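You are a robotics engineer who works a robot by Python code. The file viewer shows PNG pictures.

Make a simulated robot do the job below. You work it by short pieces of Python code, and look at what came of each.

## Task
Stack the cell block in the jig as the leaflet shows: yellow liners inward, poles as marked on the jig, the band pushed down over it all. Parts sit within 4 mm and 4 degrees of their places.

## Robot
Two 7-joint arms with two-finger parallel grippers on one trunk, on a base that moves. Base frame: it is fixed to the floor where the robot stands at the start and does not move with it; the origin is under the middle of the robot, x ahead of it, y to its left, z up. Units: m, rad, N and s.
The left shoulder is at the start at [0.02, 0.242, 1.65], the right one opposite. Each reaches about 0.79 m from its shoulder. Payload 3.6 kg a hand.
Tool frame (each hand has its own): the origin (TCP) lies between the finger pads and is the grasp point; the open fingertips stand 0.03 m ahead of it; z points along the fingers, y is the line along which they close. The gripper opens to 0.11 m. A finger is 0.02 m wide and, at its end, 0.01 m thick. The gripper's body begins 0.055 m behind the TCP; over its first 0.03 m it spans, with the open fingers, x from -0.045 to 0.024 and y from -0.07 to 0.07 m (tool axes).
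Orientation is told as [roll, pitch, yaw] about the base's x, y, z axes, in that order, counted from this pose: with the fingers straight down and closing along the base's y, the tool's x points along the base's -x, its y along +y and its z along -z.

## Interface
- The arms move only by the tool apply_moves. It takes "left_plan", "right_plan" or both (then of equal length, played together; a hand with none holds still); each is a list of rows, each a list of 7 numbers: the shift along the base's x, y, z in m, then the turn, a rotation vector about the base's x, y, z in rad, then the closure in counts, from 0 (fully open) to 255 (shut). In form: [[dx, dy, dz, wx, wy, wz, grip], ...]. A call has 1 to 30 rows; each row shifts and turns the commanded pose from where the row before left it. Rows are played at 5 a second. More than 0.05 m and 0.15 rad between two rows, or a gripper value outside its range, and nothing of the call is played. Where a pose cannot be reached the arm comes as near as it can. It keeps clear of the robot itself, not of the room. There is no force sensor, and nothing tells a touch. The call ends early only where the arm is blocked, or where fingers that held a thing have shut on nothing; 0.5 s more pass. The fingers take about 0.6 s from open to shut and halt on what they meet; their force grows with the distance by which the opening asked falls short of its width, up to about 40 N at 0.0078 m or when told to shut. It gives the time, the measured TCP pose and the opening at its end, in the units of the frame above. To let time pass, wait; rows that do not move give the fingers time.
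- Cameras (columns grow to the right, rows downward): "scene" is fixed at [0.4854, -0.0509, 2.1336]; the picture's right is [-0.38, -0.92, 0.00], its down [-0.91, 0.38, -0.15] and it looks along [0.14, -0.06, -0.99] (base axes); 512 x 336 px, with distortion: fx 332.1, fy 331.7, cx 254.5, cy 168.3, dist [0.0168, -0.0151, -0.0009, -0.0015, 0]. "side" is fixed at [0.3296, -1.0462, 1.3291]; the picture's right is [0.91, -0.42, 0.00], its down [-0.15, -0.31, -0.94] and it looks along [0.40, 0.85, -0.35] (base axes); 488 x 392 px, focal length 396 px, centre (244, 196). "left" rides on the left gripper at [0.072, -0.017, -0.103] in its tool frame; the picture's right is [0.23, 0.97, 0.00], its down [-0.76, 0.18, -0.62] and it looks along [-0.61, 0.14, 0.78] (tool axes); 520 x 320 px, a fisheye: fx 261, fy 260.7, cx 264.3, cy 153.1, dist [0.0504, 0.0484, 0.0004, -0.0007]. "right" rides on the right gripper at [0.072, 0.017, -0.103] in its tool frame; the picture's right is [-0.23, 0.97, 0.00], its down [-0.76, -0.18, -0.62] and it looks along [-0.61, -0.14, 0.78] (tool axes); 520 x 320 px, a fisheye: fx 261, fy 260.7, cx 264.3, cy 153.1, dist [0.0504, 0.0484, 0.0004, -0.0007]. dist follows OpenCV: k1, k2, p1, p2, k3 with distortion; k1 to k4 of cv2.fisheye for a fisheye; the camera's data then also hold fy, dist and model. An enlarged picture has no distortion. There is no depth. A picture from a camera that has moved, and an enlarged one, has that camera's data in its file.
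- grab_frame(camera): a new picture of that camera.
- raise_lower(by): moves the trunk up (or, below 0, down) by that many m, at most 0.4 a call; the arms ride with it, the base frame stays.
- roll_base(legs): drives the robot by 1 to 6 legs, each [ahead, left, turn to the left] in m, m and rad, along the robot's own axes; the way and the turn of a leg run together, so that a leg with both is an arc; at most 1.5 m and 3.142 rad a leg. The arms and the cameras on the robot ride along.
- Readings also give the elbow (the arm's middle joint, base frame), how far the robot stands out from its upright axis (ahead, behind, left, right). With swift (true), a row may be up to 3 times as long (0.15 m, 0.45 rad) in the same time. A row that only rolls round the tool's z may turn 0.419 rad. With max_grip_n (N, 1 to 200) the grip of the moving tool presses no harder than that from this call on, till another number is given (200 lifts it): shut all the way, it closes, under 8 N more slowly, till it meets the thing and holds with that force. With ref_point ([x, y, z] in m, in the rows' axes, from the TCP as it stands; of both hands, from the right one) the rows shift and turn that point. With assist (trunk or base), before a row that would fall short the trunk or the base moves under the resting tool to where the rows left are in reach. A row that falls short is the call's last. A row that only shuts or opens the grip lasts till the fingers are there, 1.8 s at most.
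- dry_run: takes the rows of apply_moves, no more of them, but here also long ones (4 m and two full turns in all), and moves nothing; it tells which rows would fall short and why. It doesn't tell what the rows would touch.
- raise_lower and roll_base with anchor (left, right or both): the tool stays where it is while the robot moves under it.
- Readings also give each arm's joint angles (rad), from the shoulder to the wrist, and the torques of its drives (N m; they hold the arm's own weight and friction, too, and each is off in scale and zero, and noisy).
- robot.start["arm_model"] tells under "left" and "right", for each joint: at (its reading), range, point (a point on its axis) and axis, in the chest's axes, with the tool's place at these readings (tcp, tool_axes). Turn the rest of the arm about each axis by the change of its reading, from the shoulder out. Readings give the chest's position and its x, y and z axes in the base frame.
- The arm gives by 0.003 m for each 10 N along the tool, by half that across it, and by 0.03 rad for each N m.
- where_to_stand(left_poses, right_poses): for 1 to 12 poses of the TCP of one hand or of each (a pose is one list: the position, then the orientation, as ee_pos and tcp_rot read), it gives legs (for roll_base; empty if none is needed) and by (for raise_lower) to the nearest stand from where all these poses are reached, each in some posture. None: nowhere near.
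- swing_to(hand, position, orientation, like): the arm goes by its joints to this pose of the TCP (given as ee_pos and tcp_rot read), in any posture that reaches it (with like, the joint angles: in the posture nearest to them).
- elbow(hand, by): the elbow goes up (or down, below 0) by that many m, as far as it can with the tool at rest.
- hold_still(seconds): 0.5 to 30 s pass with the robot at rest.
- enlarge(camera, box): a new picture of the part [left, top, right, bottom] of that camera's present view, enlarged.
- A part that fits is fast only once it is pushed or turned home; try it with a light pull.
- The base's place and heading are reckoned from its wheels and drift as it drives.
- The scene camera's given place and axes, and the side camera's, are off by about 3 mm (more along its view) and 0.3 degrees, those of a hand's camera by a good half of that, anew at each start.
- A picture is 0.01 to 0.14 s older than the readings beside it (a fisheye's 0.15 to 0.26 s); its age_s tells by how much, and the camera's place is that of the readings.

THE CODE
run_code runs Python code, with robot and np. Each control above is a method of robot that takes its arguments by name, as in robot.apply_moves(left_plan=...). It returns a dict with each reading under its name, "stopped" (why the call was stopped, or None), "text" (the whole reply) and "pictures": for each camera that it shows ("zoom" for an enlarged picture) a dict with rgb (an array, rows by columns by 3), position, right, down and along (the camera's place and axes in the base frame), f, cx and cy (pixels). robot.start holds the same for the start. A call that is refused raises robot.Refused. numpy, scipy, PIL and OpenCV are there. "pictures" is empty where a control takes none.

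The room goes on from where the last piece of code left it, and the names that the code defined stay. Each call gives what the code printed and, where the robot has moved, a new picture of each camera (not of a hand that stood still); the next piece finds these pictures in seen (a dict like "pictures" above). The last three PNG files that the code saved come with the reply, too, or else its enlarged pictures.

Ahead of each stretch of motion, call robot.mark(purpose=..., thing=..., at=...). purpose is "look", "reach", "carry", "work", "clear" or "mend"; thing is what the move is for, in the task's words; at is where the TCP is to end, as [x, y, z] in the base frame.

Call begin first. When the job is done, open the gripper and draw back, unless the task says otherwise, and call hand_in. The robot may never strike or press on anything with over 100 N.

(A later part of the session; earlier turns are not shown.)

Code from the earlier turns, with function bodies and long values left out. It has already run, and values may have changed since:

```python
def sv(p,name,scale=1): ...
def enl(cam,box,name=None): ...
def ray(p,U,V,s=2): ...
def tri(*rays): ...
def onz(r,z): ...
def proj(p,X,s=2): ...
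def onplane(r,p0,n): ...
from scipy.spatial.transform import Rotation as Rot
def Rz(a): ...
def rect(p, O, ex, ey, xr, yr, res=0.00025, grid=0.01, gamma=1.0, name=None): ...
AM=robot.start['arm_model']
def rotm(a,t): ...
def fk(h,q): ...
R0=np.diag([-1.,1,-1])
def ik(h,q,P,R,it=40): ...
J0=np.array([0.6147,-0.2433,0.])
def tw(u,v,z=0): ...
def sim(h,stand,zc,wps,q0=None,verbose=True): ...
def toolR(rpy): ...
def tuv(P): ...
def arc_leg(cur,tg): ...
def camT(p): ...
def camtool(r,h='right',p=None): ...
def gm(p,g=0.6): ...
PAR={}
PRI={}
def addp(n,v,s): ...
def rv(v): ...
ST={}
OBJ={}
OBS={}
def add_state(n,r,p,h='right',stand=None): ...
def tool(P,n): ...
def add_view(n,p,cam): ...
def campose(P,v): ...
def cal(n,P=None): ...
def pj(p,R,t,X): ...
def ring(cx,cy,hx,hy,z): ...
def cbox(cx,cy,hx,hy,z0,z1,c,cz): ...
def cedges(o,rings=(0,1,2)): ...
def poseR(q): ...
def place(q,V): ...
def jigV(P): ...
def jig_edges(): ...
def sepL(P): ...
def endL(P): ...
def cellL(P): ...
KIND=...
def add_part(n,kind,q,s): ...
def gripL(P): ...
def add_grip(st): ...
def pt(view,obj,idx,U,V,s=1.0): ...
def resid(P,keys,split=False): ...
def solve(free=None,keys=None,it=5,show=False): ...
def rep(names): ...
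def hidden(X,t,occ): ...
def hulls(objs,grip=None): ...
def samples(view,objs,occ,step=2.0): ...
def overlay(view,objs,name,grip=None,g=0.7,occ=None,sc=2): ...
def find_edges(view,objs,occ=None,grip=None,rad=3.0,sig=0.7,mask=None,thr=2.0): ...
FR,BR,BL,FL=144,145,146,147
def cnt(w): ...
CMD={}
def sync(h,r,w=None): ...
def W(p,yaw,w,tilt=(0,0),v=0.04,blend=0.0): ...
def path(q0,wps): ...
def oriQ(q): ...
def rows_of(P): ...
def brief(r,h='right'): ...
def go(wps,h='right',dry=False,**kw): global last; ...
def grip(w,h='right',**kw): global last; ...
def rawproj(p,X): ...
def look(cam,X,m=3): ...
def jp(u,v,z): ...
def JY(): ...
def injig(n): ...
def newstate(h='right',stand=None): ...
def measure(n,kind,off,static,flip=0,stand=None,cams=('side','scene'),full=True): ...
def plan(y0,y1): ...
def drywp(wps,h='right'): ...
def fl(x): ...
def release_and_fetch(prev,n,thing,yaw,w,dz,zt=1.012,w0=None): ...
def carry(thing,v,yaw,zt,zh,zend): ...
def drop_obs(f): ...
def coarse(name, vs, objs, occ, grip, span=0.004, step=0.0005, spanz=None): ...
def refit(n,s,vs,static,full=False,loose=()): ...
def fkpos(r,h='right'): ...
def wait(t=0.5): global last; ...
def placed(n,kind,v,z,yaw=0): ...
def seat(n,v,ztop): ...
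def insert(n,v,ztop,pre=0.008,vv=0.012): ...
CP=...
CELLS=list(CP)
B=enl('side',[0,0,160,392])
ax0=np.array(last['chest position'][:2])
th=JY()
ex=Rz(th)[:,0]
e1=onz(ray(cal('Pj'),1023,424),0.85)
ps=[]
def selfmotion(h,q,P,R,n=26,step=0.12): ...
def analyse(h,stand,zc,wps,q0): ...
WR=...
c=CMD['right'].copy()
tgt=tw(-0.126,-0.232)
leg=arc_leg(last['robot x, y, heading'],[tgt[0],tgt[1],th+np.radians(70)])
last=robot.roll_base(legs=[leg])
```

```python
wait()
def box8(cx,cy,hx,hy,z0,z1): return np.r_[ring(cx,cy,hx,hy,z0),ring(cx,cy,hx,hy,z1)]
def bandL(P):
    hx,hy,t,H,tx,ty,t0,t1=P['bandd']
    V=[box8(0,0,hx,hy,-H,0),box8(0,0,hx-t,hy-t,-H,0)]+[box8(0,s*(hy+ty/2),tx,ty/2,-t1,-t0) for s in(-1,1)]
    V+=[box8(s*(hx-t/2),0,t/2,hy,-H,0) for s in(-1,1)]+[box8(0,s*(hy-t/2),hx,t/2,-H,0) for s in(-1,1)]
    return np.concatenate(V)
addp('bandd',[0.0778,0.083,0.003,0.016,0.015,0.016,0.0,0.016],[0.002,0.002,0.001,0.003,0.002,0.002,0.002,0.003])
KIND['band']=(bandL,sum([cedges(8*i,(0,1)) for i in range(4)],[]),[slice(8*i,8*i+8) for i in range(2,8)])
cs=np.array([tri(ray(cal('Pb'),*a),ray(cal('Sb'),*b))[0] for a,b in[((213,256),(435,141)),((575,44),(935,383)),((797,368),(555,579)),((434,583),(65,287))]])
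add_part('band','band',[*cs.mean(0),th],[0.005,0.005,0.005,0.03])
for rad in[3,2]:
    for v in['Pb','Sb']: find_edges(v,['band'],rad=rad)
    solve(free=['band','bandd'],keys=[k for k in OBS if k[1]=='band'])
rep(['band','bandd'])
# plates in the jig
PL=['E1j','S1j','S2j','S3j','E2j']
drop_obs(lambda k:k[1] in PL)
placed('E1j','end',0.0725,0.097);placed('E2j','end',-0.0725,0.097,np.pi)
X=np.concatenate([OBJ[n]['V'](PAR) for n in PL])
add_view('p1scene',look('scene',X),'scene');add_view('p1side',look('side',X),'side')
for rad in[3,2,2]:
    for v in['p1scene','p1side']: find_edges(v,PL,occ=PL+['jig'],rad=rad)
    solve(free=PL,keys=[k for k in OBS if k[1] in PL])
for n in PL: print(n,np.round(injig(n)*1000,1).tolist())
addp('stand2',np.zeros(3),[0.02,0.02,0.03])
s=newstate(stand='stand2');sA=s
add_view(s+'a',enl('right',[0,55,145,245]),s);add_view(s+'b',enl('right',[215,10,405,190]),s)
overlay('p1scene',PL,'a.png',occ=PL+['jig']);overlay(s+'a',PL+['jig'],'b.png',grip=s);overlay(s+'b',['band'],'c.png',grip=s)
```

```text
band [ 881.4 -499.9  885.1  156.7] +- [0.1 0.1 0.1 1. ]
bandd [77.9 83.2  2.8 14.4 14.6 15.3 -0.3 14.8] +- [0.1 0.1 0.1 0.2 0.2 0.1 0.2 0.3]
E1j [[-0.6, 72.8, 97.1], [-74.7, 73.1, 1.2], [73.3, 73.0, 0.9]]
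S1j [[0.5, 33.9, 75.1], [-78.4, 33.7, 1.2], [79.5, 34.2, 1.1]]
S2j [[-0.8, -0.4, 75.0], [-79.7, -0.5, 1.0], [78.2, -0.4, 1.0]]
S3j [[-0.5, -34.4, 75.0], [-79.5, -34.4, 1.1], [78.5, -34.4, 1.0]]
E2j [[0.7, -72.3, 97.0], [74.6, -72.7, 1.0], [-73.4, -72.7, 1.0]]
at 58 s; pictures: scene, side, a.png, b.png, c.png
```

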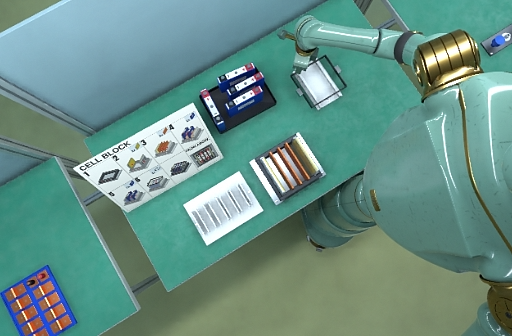

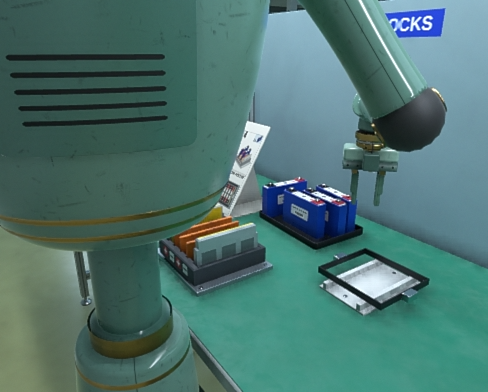

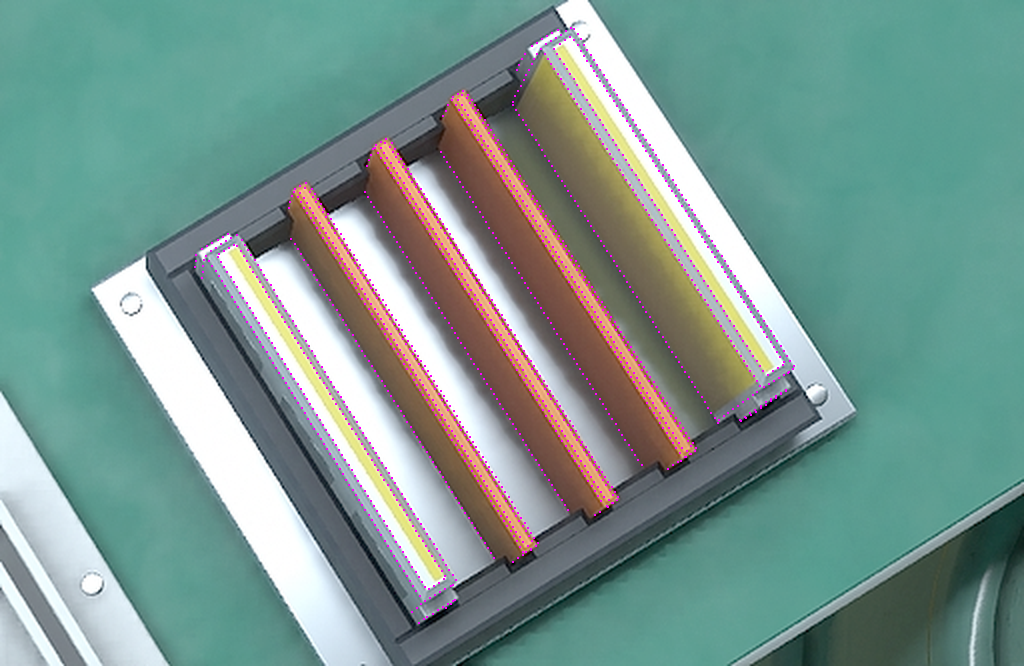

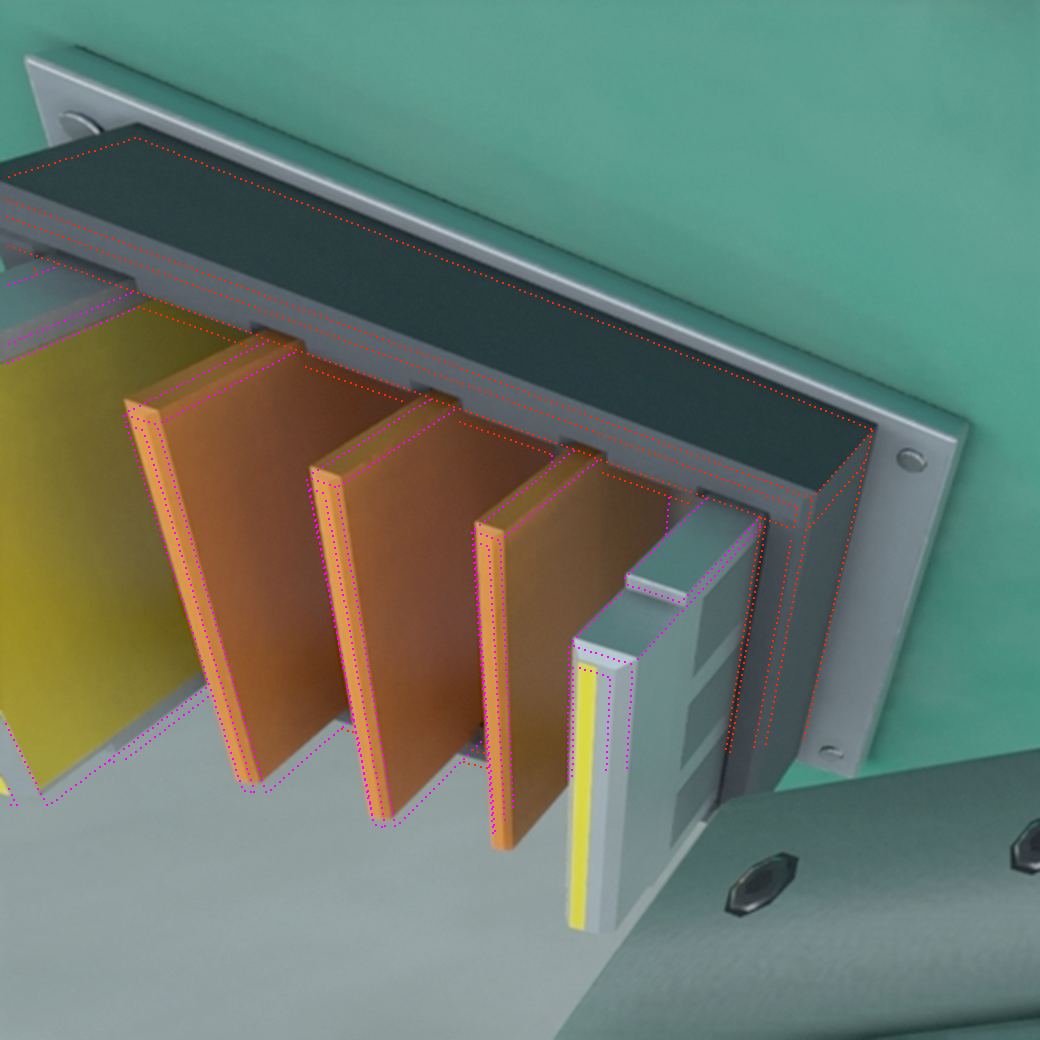

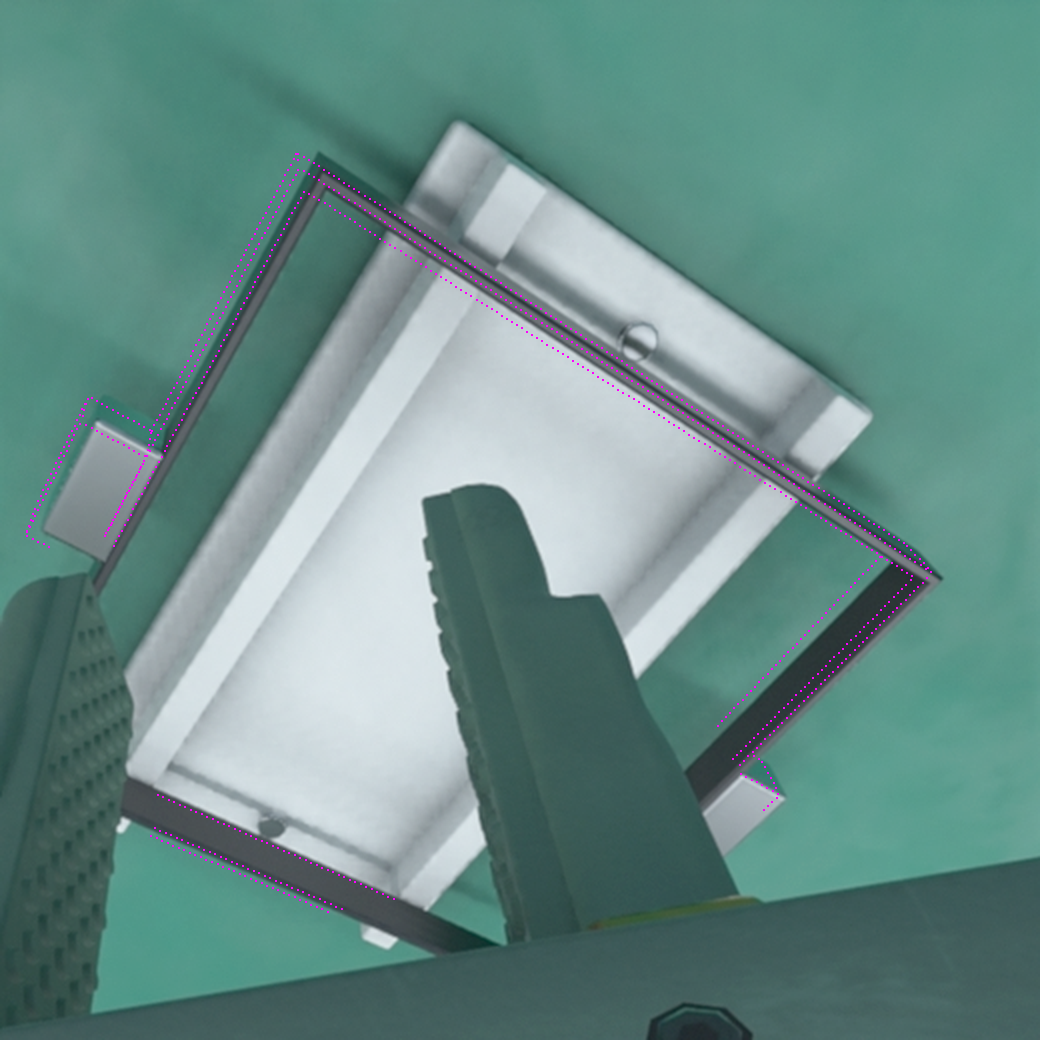

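```python
s=sA
pt(s+'b','band',6,322,170,2);pt(s+'b','band',5,942,578,2)
for i,U,V in[(13,877,425),(14,137,123),(BR,911,460),(FR,831,751)]: pt(s+'a','jig',i,U,V,2)
def keysof(s): return [k for k in OBS if k[0].startswith(s)]
solve(free=['stand2','st_'+s],keys=keysof(s))
for rad in[3,2]:
    find_edges(s+'a',PL+['jig'],grip=s,rad=rad);find_edges(s+'b',['band'],grip=s,rad=rad);solve(it=3)
print('; '.join('%s %s %d %.2f'%(k[0],k[1],len(r),np.median(np.abs(r))) for k,r in zip(keysof(s),resid(PAR,keysof(s),True)) if len(r)))
rep(['stand2','st_'+s,'band','bandd','jig']+CELLS)
STAND='stand2'
def w2o(X):
    o=PAR[STAND];return Rz(-o[2])@(np.array(X[:3])-J0-np.r_[o[:2],0])+J0
def o2w(X):
    o=PAR[STAND];return Rz(o[2])@(np.array(X[:3])-J0)+J0+np.r_[o[:2],0]
def yo(y): return y-PAR[STAND][2]
print('axis',tuv(o2w([*last['robot x, y, heading'][:2],0])))
CMD['right']=np.r_[ST[s]['P'],last['right_tcp_rot'][2]+2*np.pi,0,0,0.038]
def cellplan(n,v,k):
    e=w2o(PAR[n]);y=yo(PAR[n][3])+k*np.pi;t=w2o(jp(0,v,0));yj=yo(JY())+np.pi
    return [W([e[0],e[1],1.01],y,.04),W([e[0],e[1],0.965],y,.04),W([e[0],e[1],1.095],y,.04),W([t[0],t[1],1.095],yj,.04),W([t[0],t[1],0.975],yj,.04),W([t[0],t[1],1.02],yj,.04)]
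drywp(cellplan('cB',0.0513,2)+cellplan('cC',-0.0171,2))
analyse('right',(-0.11,-0.222,71.7),1.5,WR[:3]+WR[5:],[0.3,0.8,-0.3,1.5,1.3,-1.73,0])
```

```text
s20b band 4 0.36; s20a jig 8 0.31; s20a E1j 17 0.22; s20a S1j 32 0.04; s20a S2j 31 0.05; s20a S3j 24 0.05; s20a E2j 31 0.28; s20a jig 101 0.16; s20b band 111 0.32
stand2 [-4.3 -0.3 11.2] +- [0.9 0.9 1.2]
st_s20 [-0.  -0.  -0.  -0.6  0.5  0. ] +- [0.7 0.7 0.3 0.7 0.7 1. ]
band [ 881.6 -499.8  885.3  157. ] +- [0.5 0.5 0.5 1.1]
bandd [77.8 83.1  2.7 14.6 14.4 15.3 -0.3 15. ] +- [0.1 0.1 0.1 0.1 0.1 0.1 0.1 0.3]
jig [ 609.3 -249.2  862.   156.9] +- [0.2 0.3 0.5 0.9]
cA [920.1 -68.7 951.5  94.1] +- [0.5 0.4 0.5 2.8]
cB [  905.7  -191.8   951.8 -1453. ] +- [0.4 0.4 0.5 2. ]
cC [  954.7  -217.5   951.5 -1454. ] +- [0.5 0.4 0.5 2.8]
cD [ 1006.7  -200.9   951.7 -1527.6] +- [0.6 0.4 0.5 2.9]
axis [-0.1113 -0.2283  0.    ]
12 right hand would fall short: row 2, 7, 8, 9 (row 2: joint 7 at its end (1 is at the shoulder); short by 0.008 m and 0.0 rad; another posture of the arm reaches the last pose; with assist the robot looks for a place from which the rows are in reach)
right (-0.11, -0.222, 71.7) 1.5 S [ 0.1258 -0.2794  1.5002]
B     d 0.557 m 1.26 [ 0.64  0.86 -1.16  0.98  1.57 -1.15  0.09] el [ 0.38 -0.21  1.33] j7 by elbow z [(1.3, -1.03), (1.23, -0.34), (1.31, 0.08), (1.39, -0.1)]
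Bup   d 0.490 m 1.23 [ 0.53  1.06 -0.79  1.44  1.63 -1.59  0.39] el [ 0.41 -0.26  1.36] j7 by elbow z [(1.3, -0.82), (1.23, 0.15), (1.38, 0.38)]
C     d 0.568 m 1.27 [ 0.53  0.87 -0.93  0.87  1.56 -1.19 -0.1 ] el [ 0.38 -0.23  1.32] j7 by elbow z [(1.3, -1.1), (1.24, -0.42), (1.33, -0.1)]
D none
J1u   d 0.395 m 1.11 [ 0.88  0.71 -1.44  1.91  1.5  -1.73 -0.16] el [ 0.36 -0.15  1.34] j7 by elbow z [(1.2, -0.95), (1.22, -0.26), (1.35, -0.15), (1.5, -0.11)]
J1    d 0.461 m 1.00 [ 0.74  0.6  -1.5   1.6   1.26 -1.44 -0.37] el [ 0.33 -0.15  1.3 ] j7 by elbow z [(1.41, -0.18), (1.3, -0.37), (1.2, -0.7)]
J3u   d 0.341 m 1.10 [ 0.75  0.84 -1.42  2.14  1.41 -1.76 -0.05] el [ 0.38 -0.2   1.34] j7 by elbow z [(1.2, -0.97), (1.21, -0.22), (1.34, -0.05), (1.47, 0.1)]
J4u   d 0.315 m 1.09 [ 0.67  0.91 -1.41  2.24  1.35 -1.77 -0.02] el [ 0.39 -0.22  1.33] j7 by elbow z [(1.2, -1.07), (1.22, -0.22), (1.34, -0.0)]
J4    d 0.394 m 1.19 [ 0.44  0.78 -1.36  1.91  1.06 -1.52 -0.26] el [ 0.35 -0.24  1.29] j7 by elbow z [(1.39, 0.17), (1.3, -0.2), (1.22, -0.6), (1.2, -1.32)]
at 58 s; pictures: scene, side
```

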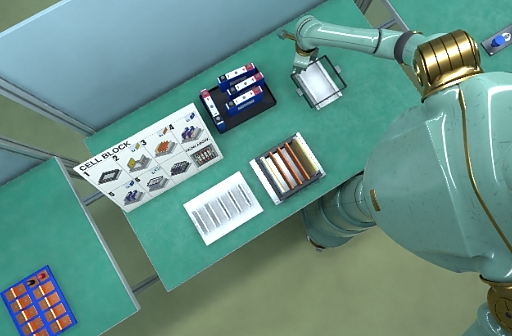

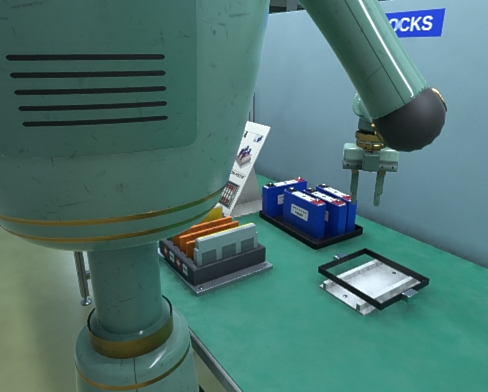

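```python
for zc in(1.36,1.32): analyse('right',(-0.111,-0.226,72.3),zc,WR,[0.8,0.8,-0.9,1.5,1.7,-1.73,0])
```

```text
right (-0.111, -0.226, 72.3) 1.36 S [ 0.1254 -0.281   1.3602]
B     d 0.485 m 1.20 [ 0.54  1.09 -0.78  1.47  1.66 -1.62  0.41] el [ 0.41 -0.27  1.23] j7 by elbow z [(1.11, -0.37), (1.12, 0.36), (1.26, 0.4), (1.35, 0.27)]
Bup   d 0.448 m 0.90 [ 0.75  1.25 -0.79  1.66  1.96 -1.93  0.63] el [ 0.43 -0.28  1.29] j7 by elbow z [(1.18, 0.94), (1.28, 0.64), (1.34, 0.53)]
C     d 0.498 m 1.20 [ 0.37  1.11 -0.55  1.39  1.66 -1.64  0.25] el [ 0.41 -0.29  1.23] j7 by elbow z [(1.12, -0.47), (1.13, 0.22), (1.27, 0.23), (1.34, 0.1)]
A     d 0.585 m 1.09 [ 1.07  0.7  -1.22  0.68  1.77 -1.54 -1.48] el [ 0.37 -0.12  1.25] j7 by elbow z [(1.22, -2.1), (1.19, -1.66), (1.24, -1.48), (1.3, -1.68)]
Aup   d 0.555 m 0.93 [ 1.24  0.87 -1.19  1.    1.93 -1.89 -1.19] el [ 0.4  -0.14  1.3 ] j7 by elbow z [(1.25, -1.91), (1.21, -1.2), (1.3, -1.19)]
D     d 0.545 m 1.20 [ 0.56  1.04 -0.6   1.08  1.66 -1.65  0.04] el [ 0.41 -0.25  1.23] j7 by elbow z [(1.16, -0.69), (1.15, -0.06), (1.25, 0.01), (1.33, -0.18)]
J1u   d 0.342 m 0.94 [ 1.37  0.79 -1.6   2.13  1.93 -1.81  0.04] el [ 0.39 -0.12  1.31] j7 by elbow z [(1.41, -0.1), (1.32, 0.02), (1.25, 0.15), (1.18, 0.37)]
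J1    d 0.379 m 1.08 [ 1.    0.74 -1.49  1.98  1.6  -1.75 -0.09] el [ 0.37 -0.14  1.23] j7 by elbow z [(1.08, -0.03), (1.17, -0.08), (1.28, -0.1), (1.39, -0.13)]
J3u   d 0.276 m 0.97 [ 1.26  0.93 -1.54  2.39  1.89 -1.89  0.19] el [ 0.41 -0.16  1.3 ] j7 by elbow z [(1.4, 0.07), (1.31, 0.17), (1.23, 0.32)]
J4u   d 0.244 m 0.96 [ 1.23  0.99 -1.55  2.51  1.86 -1.9   0.25] el [ 0.41 -0.18  1.3 ] j7 by elbow z [(1.17, 0.6), (1.24, 0.34), (1.32, 0.22), (1.4, 0.14)]
J4    d 0.294 m 1.05 [ 0.85  0.95 -1.51  2.32  1.46 -1.78  0.07] el [ 0.4  -0.2   1.23] j7 by elbow z [(1.08, 0.05), (1.16, 0.04), (1.26, 0.09), (1.36, 0.21)]
right (-0.111, -0.226, 72.3) 1.32 S [ 0.1254 -0.281   1.3202]
B     d 0.470 m 1.11 [ 0.59  1.16 -0.78  1.55  1.75 -1.71  0.48] el [ 0.42 -0.27  1.21] j7 by elbow z [(1.07, -0.12), (1.09, 0.54), (1.24, 0.46), (1.32, 0.33)]
Bup   d 0.443 m 0.79 [ 0.85  1.28 -0.8   1.68  2.08 -2.05  0.7 ] el [ 0.43 -0.28  1.26] j7 by elbow z [(1.17, 1.06), (1.25, 0.72), (1.31, 0.6), (1.36, 0.48)]
C     d 0.484 m 1.11 [ 0.41  1.19 -0.55  1.47  1.75 -1.72  0.32] el [ 0.42 -0.3   1.21] j7 by elbow z [(1.08, -0.25), (1.11, 0.37), (1.25, 0.29), (1.32, 0.17)]
A     d 0.573 m 1.14 [ 1.04  0.75 -1.02  0.83  1.71 -1.73 -1.36] el [ 0.38 -0.13  1.21] j7 by elbow z [(1.19, -2.07), (1.15, -1.53), (1.21, -1.36), (1.29, -1.59)]
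Aup   d 0.551 m 0.86 [ 1.31  0.89 -1.19  1.03  2.   -2.   -1.12] el [ 0.4  -0.15  1.27] j7 by elbow z [(1.22, -1.77), (1.19, -0.97), (1.27, -1.1), (1.36, -1.36)]
D     d 0.531 m 1.11 [ 0.58  1.11 -0.6   1.18  1.74 -1.75  0.12] el [ 0.42 -0.26  1.2 ] j7 by elbow z [(1.12, -0.57), (1.12, 0.09), (1.23, 0.09), (1.31, -0.09)]
J1u   d 0.335 m 0.82 [ 1.6   0.79 -1.73  2.16  2.05 -1.74  0.02] el [ 0.39 -0.11  1.32] j7 by elbow z [(1.36, -0.06), (1.28, 0.1), (1.21, 0.3)]
J1    d 0.362 m 1.03 [ 1.08  0.77 -1.48  2.05  1.73 -1.83 -0.02] el [ 0.38 -0.13  1.21] j7 by elbow z [(1.07, 0.2), (1.16, 0.02), (1.26, -0.06), (1.37, -0.13)]
J3u   d 0.268 m 0.84 [ 1.52  0.93 -1.66  2.42  2.02 -1.82  0.18] el [ 0.41 -0.15  1.31] j7 by elbow z [(1.36, 0.1), (1.28, 0.23), (1.21, 0.41)]
J4u   d 0.235 m 0.86 [ 1.51  1.   -1.67  2.54  2.01 -1.83  0.25] el [ 0.42 -0.17  1.31] j7 by elbow z [(1.36, 0.15), (1.29, 0.27), (1.23, 0.43), (1.17, 0.7)]
J4    d 0.271 m 1.00 [ 0.95  0.97 -1.5   2.41  1.6  -1.86  0.15] el [ 0.4  -0.2   1.21] j7 by elbow z [(1.07, 0.32), (1.15, 0.17), (1.24, 0.14), (1.33, 0.17)]
at 58 s; pictures: none, as the robot has not moved
```

```python
last=robot.raise_lower(by=-0.17,anchor='right');print(last['text'])
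drywp(cellplan('cB',0.0513,2)+cellplan('cC',-0.0171,2)+cellplan('cA',0.0171,1)+cellplan('cD',-0.0513,1))
```

```text
time: 61.2
left_ee_pos: [-0.0595, -0.0424, 0.8937]
left_tcp_rot: [-0.001, 0.002, 1.408]
left_opening: 0.11
left_joint angles: [0.271, 0.89, -0.264, 1.333, 1.452, -1.731, 0.506]
left_joint torques: [9.72, 10.16, 6.13, 3.48, 0.07, -0.01, -0.21]
left_elbow: [-0.0734, -0.3261, 1.138]
right_ee_pos: [0.9223, -0.4163, 1.0354]
right_tcp_rot: [0.0, -0.001, -2.234]
right_opening: 0.0382
right_joint angles: [-0.735, 0.764, 0.895, 2.185, 1.923, -2.293, -1.869]
right_joint torques: [0.63, 6.73, 5.2, 2.93, -0.14, 0.02, -0.06]
right_elbow: [0.8351, -0.6864, 1.1692]
trunk travel left (down, up): [-0.443, 0.32]
robot x, y, heading: [0.382, -0.5135, 1.408]
stands out: [0.448, 0.327, 0.58, 0.593]
chest position: [0.3839, -0.4927, 1.3307]
chest axes: [[0.1632, 0.9853, -0.0499], [-0.9866, 0.1634, 0.0], [0.0082, 0.0493, 0.9988]]
Traceback (most recent call last):
  File "code45", line 3, in <module>
    drywp(cellplan('cB',0.0513,2)+cellplan('cC',-0.0171,2)+cellplan('cA',0.0171,1)+cellplan('cD',-0.0513,1))
    ~~~~~^^^^^^^^^^^^^^^^^^^^^^^^^^^^^^^^^^^^^^^^^^^^^^^^^^^^^^^^^^^^^^^^^^^^^^^^^^^^^^^^^^^^^^^^^^^^^^^^^^^
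  File "code28", line 10, in drywp
    print(len(Q)-1,robot.dry_run(**{h+'_plan':rows_of(np.array(Q))})['text'])
                   ~~~~~~~~~~~~~^^^^^^^^^^^^^^^^^^^^^^^^^^^^^^^^^^^^
Refused: row 25 goes too far
at 61 s; pictures: scene, left, side
```

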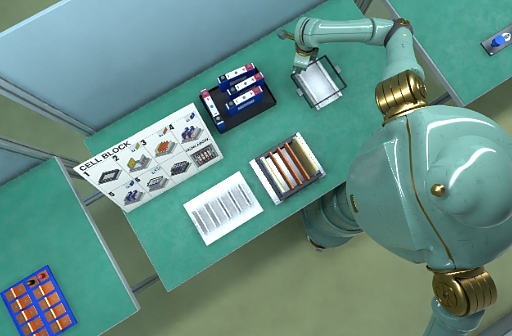

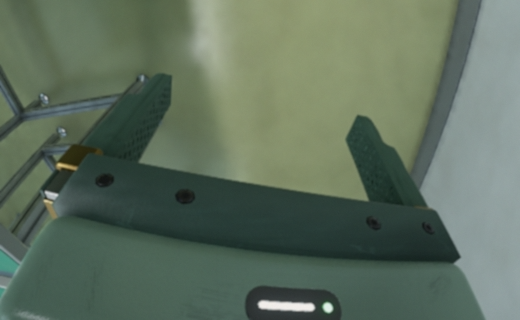

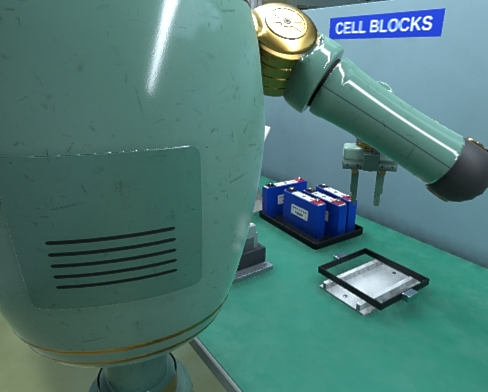

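```python
drywp(cellplan('cB',0.0513,2)+cellplan('cC',-0.0171,2)+cellplan('cA',0.0171,1))
drywp(cellplan('cA',0.0171,1)+cellplan('cD',-0.0513,1))
```

```text
18 every row is in reach
14 right hand would fall short: row 12, 13 (row 12: joint 4 at its end (1 is at the shoulder); short by 0.064 m and 0.262 rad; another posture of the arm reaches the last pose; with assist the robot looks for a place from which the rows are in reach)
at 61 s; pictures: scene, side
```

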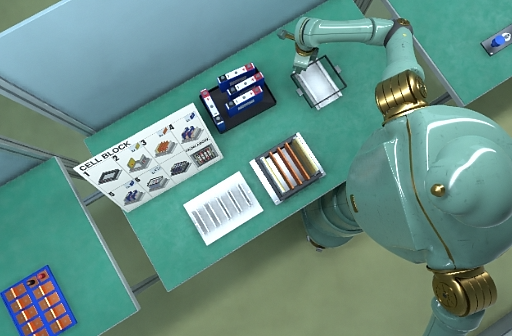

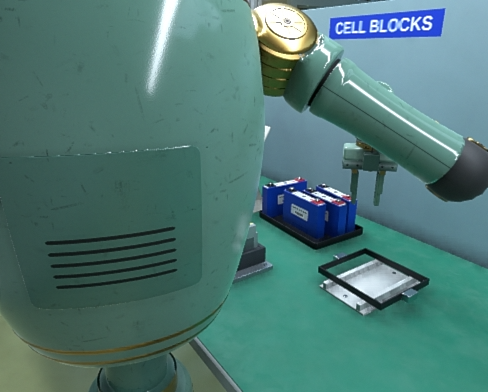

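```python
def fitstate(objs,boxes,occ=None,h='right',show=True):
    s=newstate(h,stand=STAND);vs=[]
    for k,b in enumerate(boxes): add_view(s+'h%d'%k,enl(h,b),s);vs.append(s+'h%d'%k)
    d=coarse('st_'+s,vs,objs,occ or objs,s,0.003)
    for rad in[4,3,2]:
        for v in vs: find_edges(v,objs,occ=occ,grip=s,rad=rad)
        solve(free=['st_'+s],keys=keysof(s),it=3)
    print(d,'; '.join('%s %s %d %.2f'%(k[0],k[1],len(r),np.median(np.abs(r))) for k,r in zip(keysof(s),resid(PAR,keysof(s),True)) if len(r)));rep(['st_'+s])
    if show:
        for v,f in zip(vs,'abc'): overlay(v,objs,f+'.png',grip=s,occ=occ)
    return s
def rel(s,n):
    R,t=tool(PAR,s);q=PAR[n];yaw=np.arctan2(-R[1,0],-R[0,0])
    print('TCP in',n,np.round((t-q[:3])@poseR(q)*1000,1),'yaw',round((yaw-q[3]+np.pi/2)%np.pi-np.pi/2,4),'z axis',R[:,2],'track err',np.round((w2o(t)-CMD[ST[s]['h']][:3])*1000,1))
e=w2o(PAR['cB']);y=yo(PAR['cB'][3])+2*np.pi
robot.mark(purpose='reach',thing='first cell',at=fl(e+[0,0,0.02]))
go([W([e[0],e[1],1.02],y,0.038,blend=0.02),W([e[0],e[1],0.992],y,0.038,v=0.015)]);wait()
s=fitstate(CELLS,[[60,0,290,200],[200,0,460,190]]);rel(s,'cB')
```

```text
t 63.2 stop None pos [0.9102, -0.1947, 0.9898] rot [-0.001, -0.006, -1.459] open 0.0382 err mm [-0.3  0.2 -2.2] 
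   q [0.286, 0.871, -0.087, 1.635, 1.693, -2.239, -2.508] tq [9.44, 8.84, 5.6, 4.41, -0.14, 0.07, -0.06] chest z 1.329
[ 0.5 -1.   1. ] s21h0 cB 29 0.19; s21h1 cB 23 0.19; s21h1 cC 38 0.76; s21h1 cD 49 0.87
st_s21 [ 0.4 -1.3  1.2  0.7  0.7 -0.9] +- [0.1 0.1 0.2 0.8 0.9 0.5]
TCP in cB [ 0.4 -0.7 40. ] yaw 0.0033 z axis [-0.0011 -0.0025 -1.    ] track err [-0.6 -0.5 -0.3]
at 64 s; pictures: scene, right, side, a.png, b.png
```

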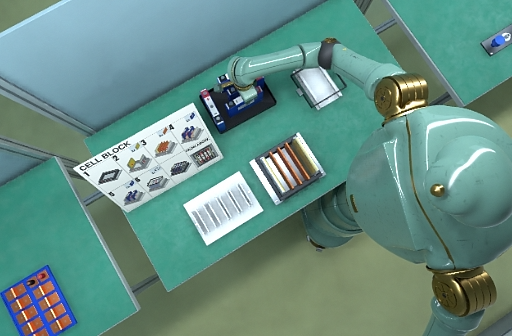

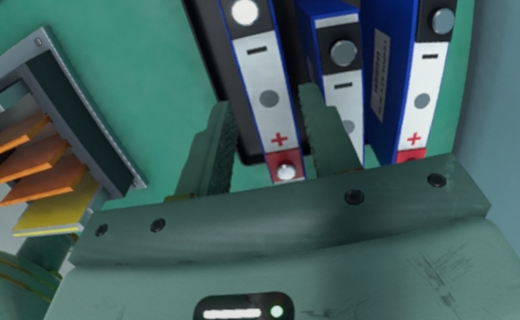

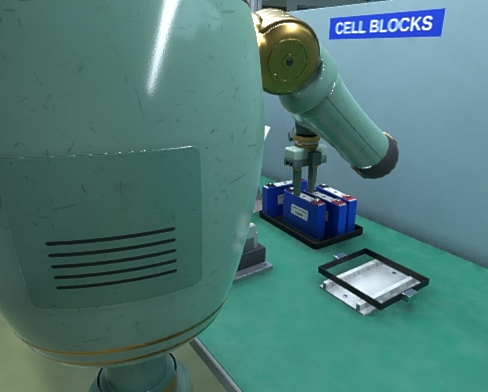

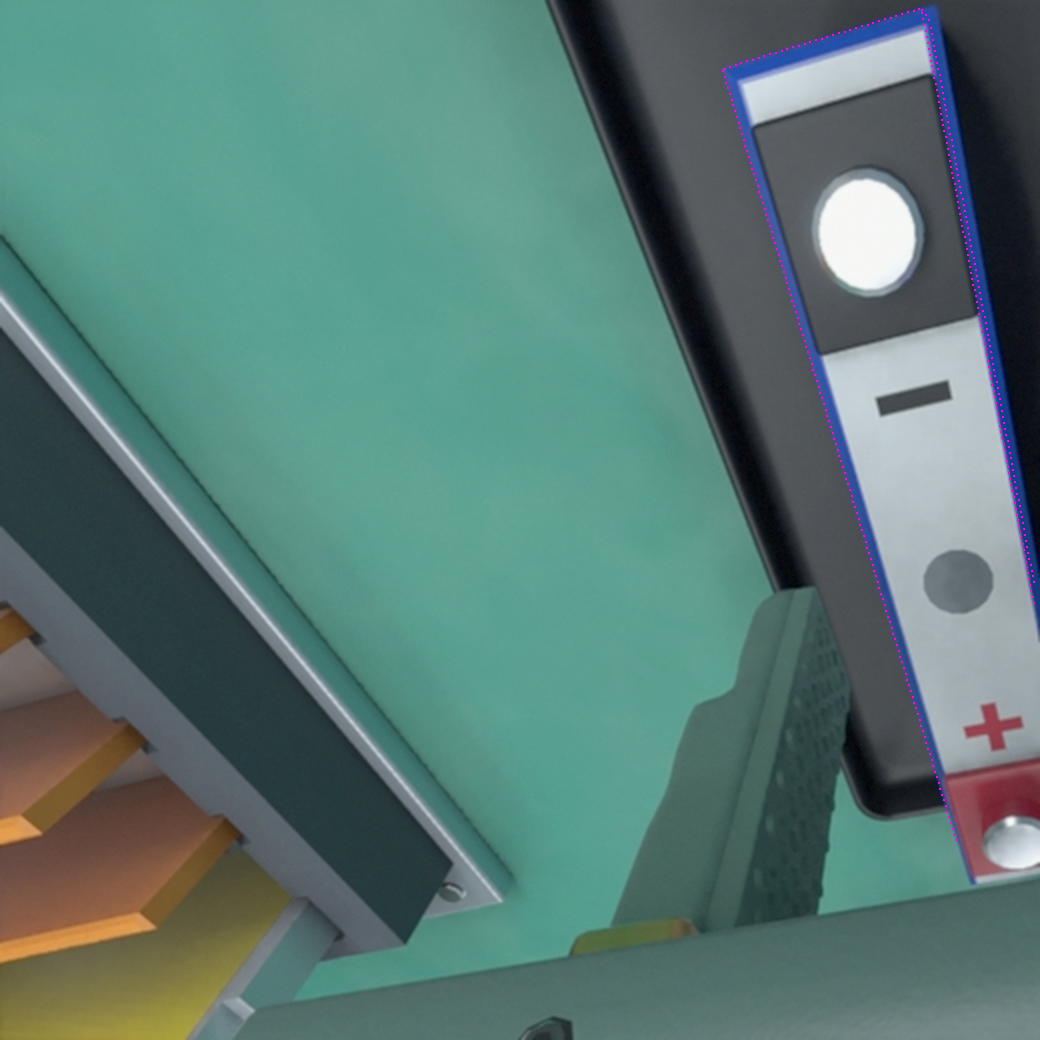

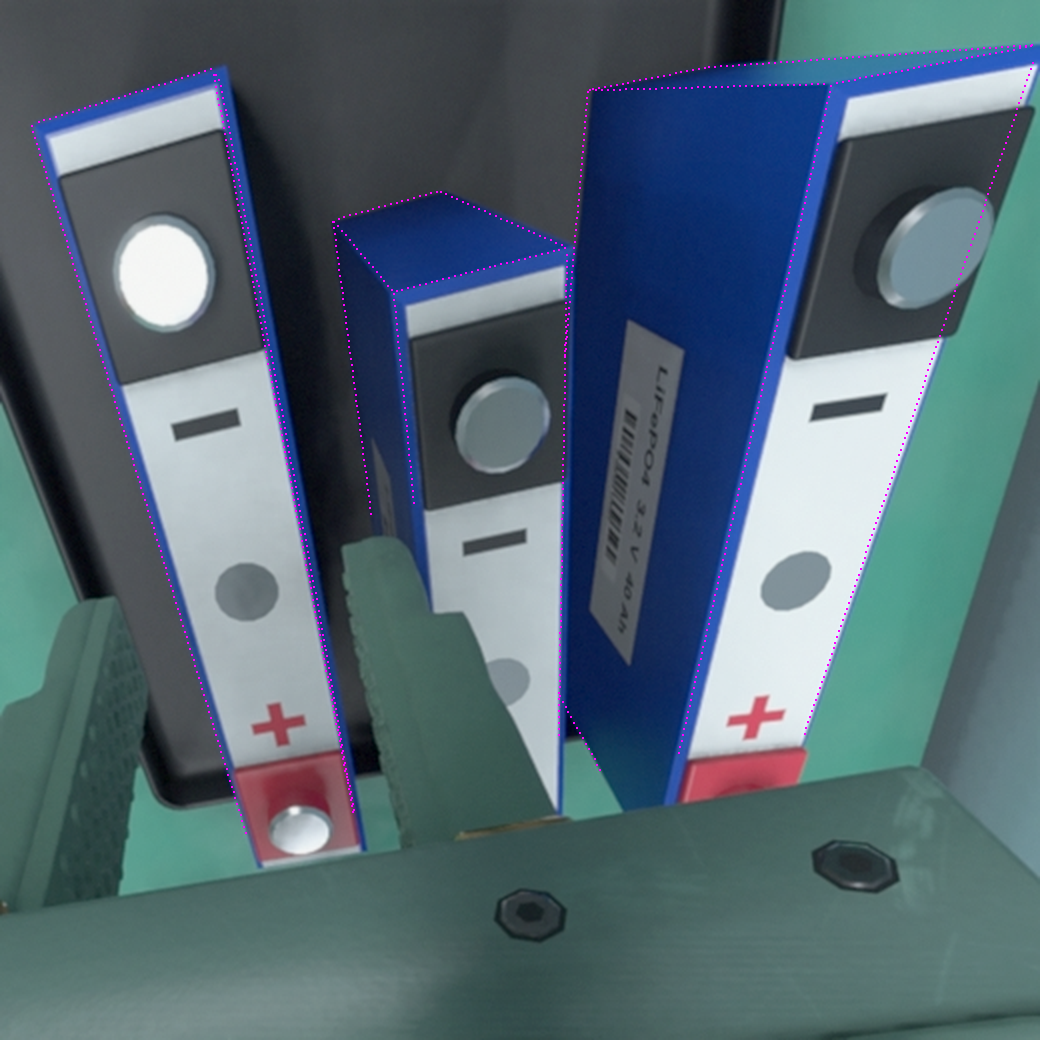

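```python
def cellL(P):
    L,T,H,lx,ly,p0,p1,ph=P['celld']
    return np.concatenate([box8(0,0,L,T,-H,0),box8(0,0,lx,ly,0,0.0002)]+[box8(s*(p0+p1)/2,0,(p1-p0)/2,ly,0,ph) for s in(-1,1)]+[box8(s*0.054,0,0.008,0.008,0,0.009) for s in(-1,1)])
addp('celld',[0.074,0.0135,0.097,0.072,0.012,0.040,0.067,0.0015],[0.001,0.0005,0.001,0.001,0.0005,0.001,0.001,0.0005])
KIND['cell']=(cellL,cedges(0,(0,1))+[(o+4+k,o+4+(k+1)%4) for o in(8,16,24) for k in range(4)],[slice(0,8)]+[slice(8*i,8*i+8) for i in range(2,6)])
drop_obs(lambda k:k[1] in CELLS)
for n,(a,b,c,d) in CP.items():
    m=tri(ray(cal('Pc'),*a),ray(cal('Sc'),*b))[0];p=tri(ray(cal('Pc'),*c),ray(cal('Sc'),*d))[0]
    add_part(n,'cell',[*((m+p)/2-[0,0,0.0085]),np.arctan2(*(p-m)[[1,0]])],[0.002,0.002,0.002,0.01])
PAR['st_'+s][:]=0
print(coarse('st_'+s,[s+'h0',s+'h1'],CELLS,CELLS,s,0.003,0.0003))
for rad in[4,3,2,2]:
    for v,g in[('Pc',None),('Sc',None),('H1d','s1'),(s+'h1',s)]: find_edges(v,CELLS,rad=min(rad,2) if g!=s else rad,grip=g)
    find_edges(s+'h0',CELLS+PL+['jig'],rad=rad,grip=s)
    solve(free=CELLS+['celld','st_'+s],keys=[k for k in OBS if k[1] in CELLS or k[0].startswith(s)],it=3)
solve(it=3);rep(CELLS+['celld','stand2','st_'+s,'st_s20']);rel(s,'cB')
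print('; '.join('%s %s %d %.2f'%(k[0],k[1],len(r),np.median(np.abs(r))) for k,r in zip(keysof(s),resid(PAR,keysof(s),True)) if len(r)))
overlay(s+'h1',CELLS,'a.png',grip=s)
```

```text
[ 0.3 -1.5  0.6]
cA [919.9 -68.6 950.1  88. ] +- [0.4 0.4 0.5 2.8]
cB [  906.5  -191.8   950.  -1453.2] +- [0.4 0.3 0.4 1.3]
cC [  955.1  -217.6   950.1 -1451.6] +- [0.4 0.4 0.5 1.6]
cD [ 1007.2  -200.8   950.1 -1528.6] +- [0.5 0.4 0.5 1.7]
celld [74.  13.6 94.5 71.9 12.  39.8 67.8  2.1] +- [0.1 0.  0.2 0.1 0.  0.1 0.1 0.1]
stand2 [-4.  -0.9 10.7] +- [0.6 0.7 0.9]
st_s21 [ 0.1 -0.7 -0.6  0.8  0.7 -0.2] +- [0.5 0.5 0.2 0.7 0.7 0.8]
st_s20 [-0.1  0.7  0.1 -0.6  0.5  0.3] +- [0.5 0.5 0.3 0.7 0.7 0.8]
TCP in cB [ 0.6 -1.5 39.9] yaw 0.0037 z axis [-0.001  -0.0024 -1.    ] track err [-0.9  0.1 -2.1]
s21h1 cB 85 0.18; s21h1 cC 75 0.20; s21h1 cD 81 0.30; s21h0 cB 84 0.17; s21h0 S1j 1 0.15; s21h0 S2j 14 0.14; s21h0 S3j 24 0.06; s21h0 E2j 4 0.34; s21h0 jig 46 0.24
at 64 s; pictures: a.png
```

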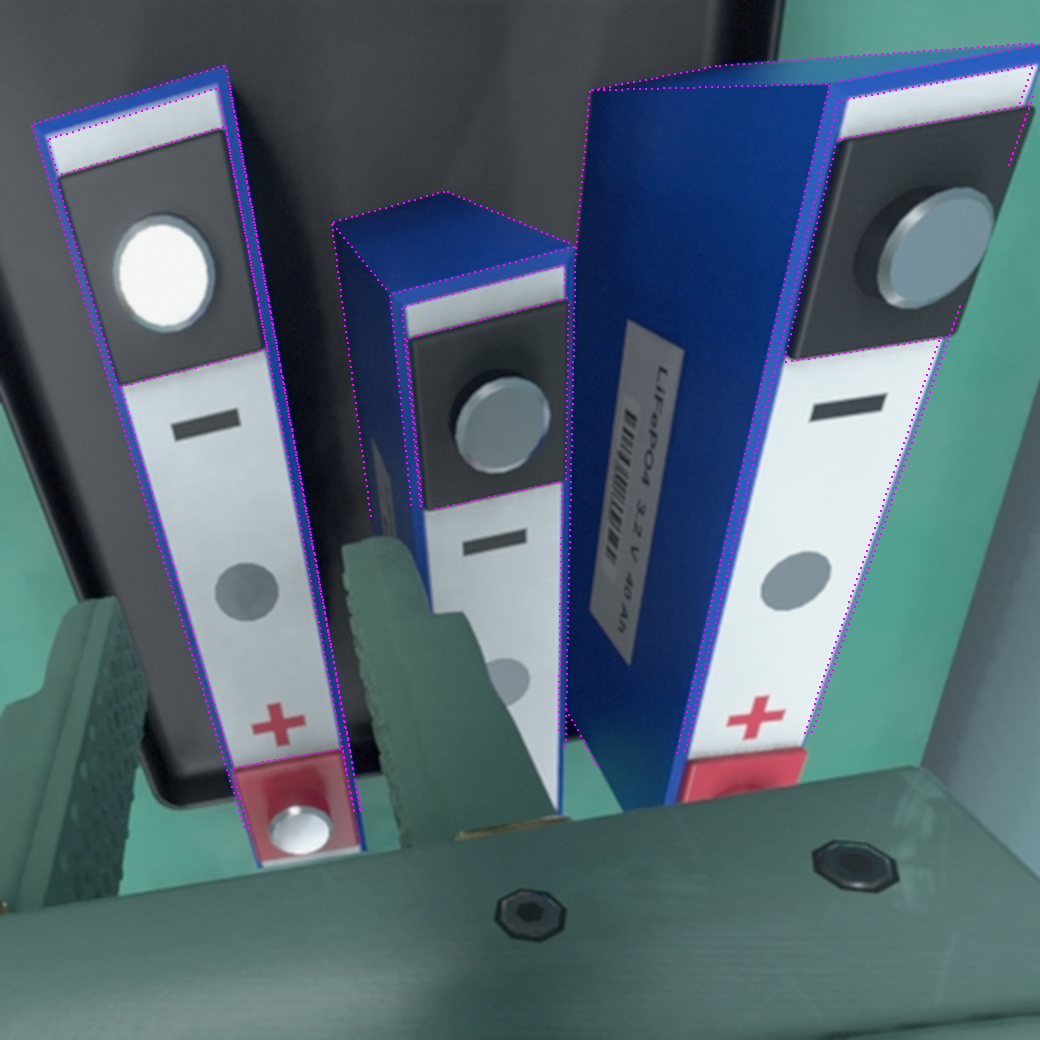

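```python
def grab_cell(s,n,ov):
    R,t=tool(PAR,s);c=CMD['right'].copy();d=w2o(PAR[n][:3]+[0,0,0.03-ov])-w2o(t)
    go([W(c[:3]+d,c[3],c[6],v=0.012)]);grip(0);assert 0.024<last['right_opening']<0.029
def carry_cell(thing,v,ov,zb,zt=0.982,dry=False):
    c=CMD['right'].copy();t=w2o(jp(0,v,zb));yj=yo(JY())+np.pi;h=0.095+0.03-ov
    wp=[W([c[0],c[1],zt+h],c[3],0,blend=0.02,v=0.03),W([t[0],t[1],zt+h],yj,0,blend=0.012,v=0.035),W(t+[0,0,h],yj,0,v=0.012)]
    if dry: return go(wp,dry=True)
    robot.mark(purpose='carry',thing=thing,at=fl([t[0],t[1],max(PAR['jig'][2]+h,0.99 if ov<0.012 else 0)]));go(wp);wait()
grab_cell(s,'cB',0.009)
carry_cell('first cell',0.0513,0.009,0.105,dry=True)
carry_cell('first cell',0.0513,0.009,0.105)
def measure_cell(n,flip,ov,static,show=True):
    s=newstate(stand=STAND);R,t=tool(PAR,s);yaw=np.arctan2(-R[1,0],-R[0,0])+flip
    vs=[]
    for k,box in enumerate([[70,0,300,200],[200,0,440,190]]): add_view(s+'h%d'%k,enl('right',box),s);vs.append(s+'h%d'%k)
    add_part(n,'cell',[*(t-[0,0,0.03-ov]),yaw,0,0],[0.003,0.003,0.003,0.02,0.02,0.02]);allo=[n]+static
    V=OBJ[n]['V'](PAR);add_view(s+'scene',look('scene',np.r_[V,V-[0,0,0.02]]),'scene')
    d1=coarse('st_'+s,vs,static,allo,s,0.003)
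    for rad in[4,3,2]:
        for v in vs: find_edges(v,static,occ=allo,grip=s,rad=rad)
        solve(free=['st_'+s],keys=keysof(s),it=3)
    d2=coarse(n,vs,[n],allo,s,0.004,0.0004)
    for rad in[5,3,2.5,2]:
        for v in vs: find_edges(v,[n],occ=allo,grip=s,rad=rad)
        solve(free=[n,'st_'+s],keys=keysof(s),it=3)
    print('coarse',d1,d2);report(s,n)
    if show:
        overlay(s+'scene',[n],'a.png',occ=allo)
        for v,f in zip(vs,'bc'): overlay(v,allo,f+'.png',grip=s)
    return s
def report(s,n):
    print('; '.join('%s %s %d %.2f'%(k[0],k[1],len(r),np.median(np.abs(r))) for k,r in zip(keysof(s),resid(PAR,keysof(s),True)) if len(r)))
    rep([n,'st_'+s]);print('in jig (top, minus end, plus end) mm\n',np.round(injig(n)*1000,1));rel(s,n)
s=measure_cell('Bh',0,0.009,PL+['jig'])
```

```text
t 65.1 stop None pos [0.911, -0.1934, 0.9736] rot [-0.001, -0.004, -1.459] open 0.0382 err mm [-1.   0.7  0.5] 
   q [0.274, 0.838, -0.082, 1.604, 1.623, -2.192, -2.566] tq [10.21, 9.61, 5.01, 4.42, -0.02, -0.06, 0.01] chest z 1.329
t 65.7 stop None pos [0.9112, -0.1931, 0.974] rot [-0.003, -0.004, -1.459] open 0.0268 err mm [-0.8  1.   0.9] 
   q [0.276, 0.838, -0.082, 1.602, 1.627, -2.194, -2.566] tq [10.49, 9.29, 5.2, 4.19, 0.0, -0.06, -0.02] chest z 1.3289
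16 every row is in reach
t 69.3 stop None pos [0.6059, -0.1985, 1.0834] rot [-0.001, -0.005, -2.994] open 0.0269 err mm [ 0.1 -0.9  0.1] 
   q [1.077, 0.764, -1.15, 2.217, 2.103, -2.279, 0.279] tq [14.74, 1.02, 8.22, 2.84, 0.05, -0.01, -0.06] chest z 1.3293
coarse [-0.5 -0.5 -0.5] [-0.4 -0.8 -2.8]
s22h0 S1j 25 0.17; s22h0 S2j 4 0.18; s22h0 jig 5 0.04; s22h1 S1j 26 0.11; s22h1 S2j 42 0.10; s22h1 S3j 41 0.15; s22h1 E2j 59 0.27; s22h1 jig 25 0.24; s22h0 Bh 75 0.31; s22h1 Bh 67 0.37
Bh [  600.3  -198.8  1060.3 -2984.4    42.7    -4.4] +- [0.2 0.1 0.2 1.5 7.6 2.5]
st_s22 [-0.3 -0.6 -0.2 -0.3 -0.  -0.5] +- [0.2 0.1 0.2 0.8 0.9 0.6]
in jig (top, minus end, plus end) mm
 [[ -1.   51.2 198. ]
 [ 72.6  47.2 103.2]
 [-75.4  47.2 103.8]]
TCP in Bh [-0.1  1.1 23.6] yaw 0.0018 z axis [-0.0044 -0.0008 -1.    ] track err [-0.8 -0.3  0.6]
at 70 s; pictures: scene, right, side, a.png, b.png, c.png
```

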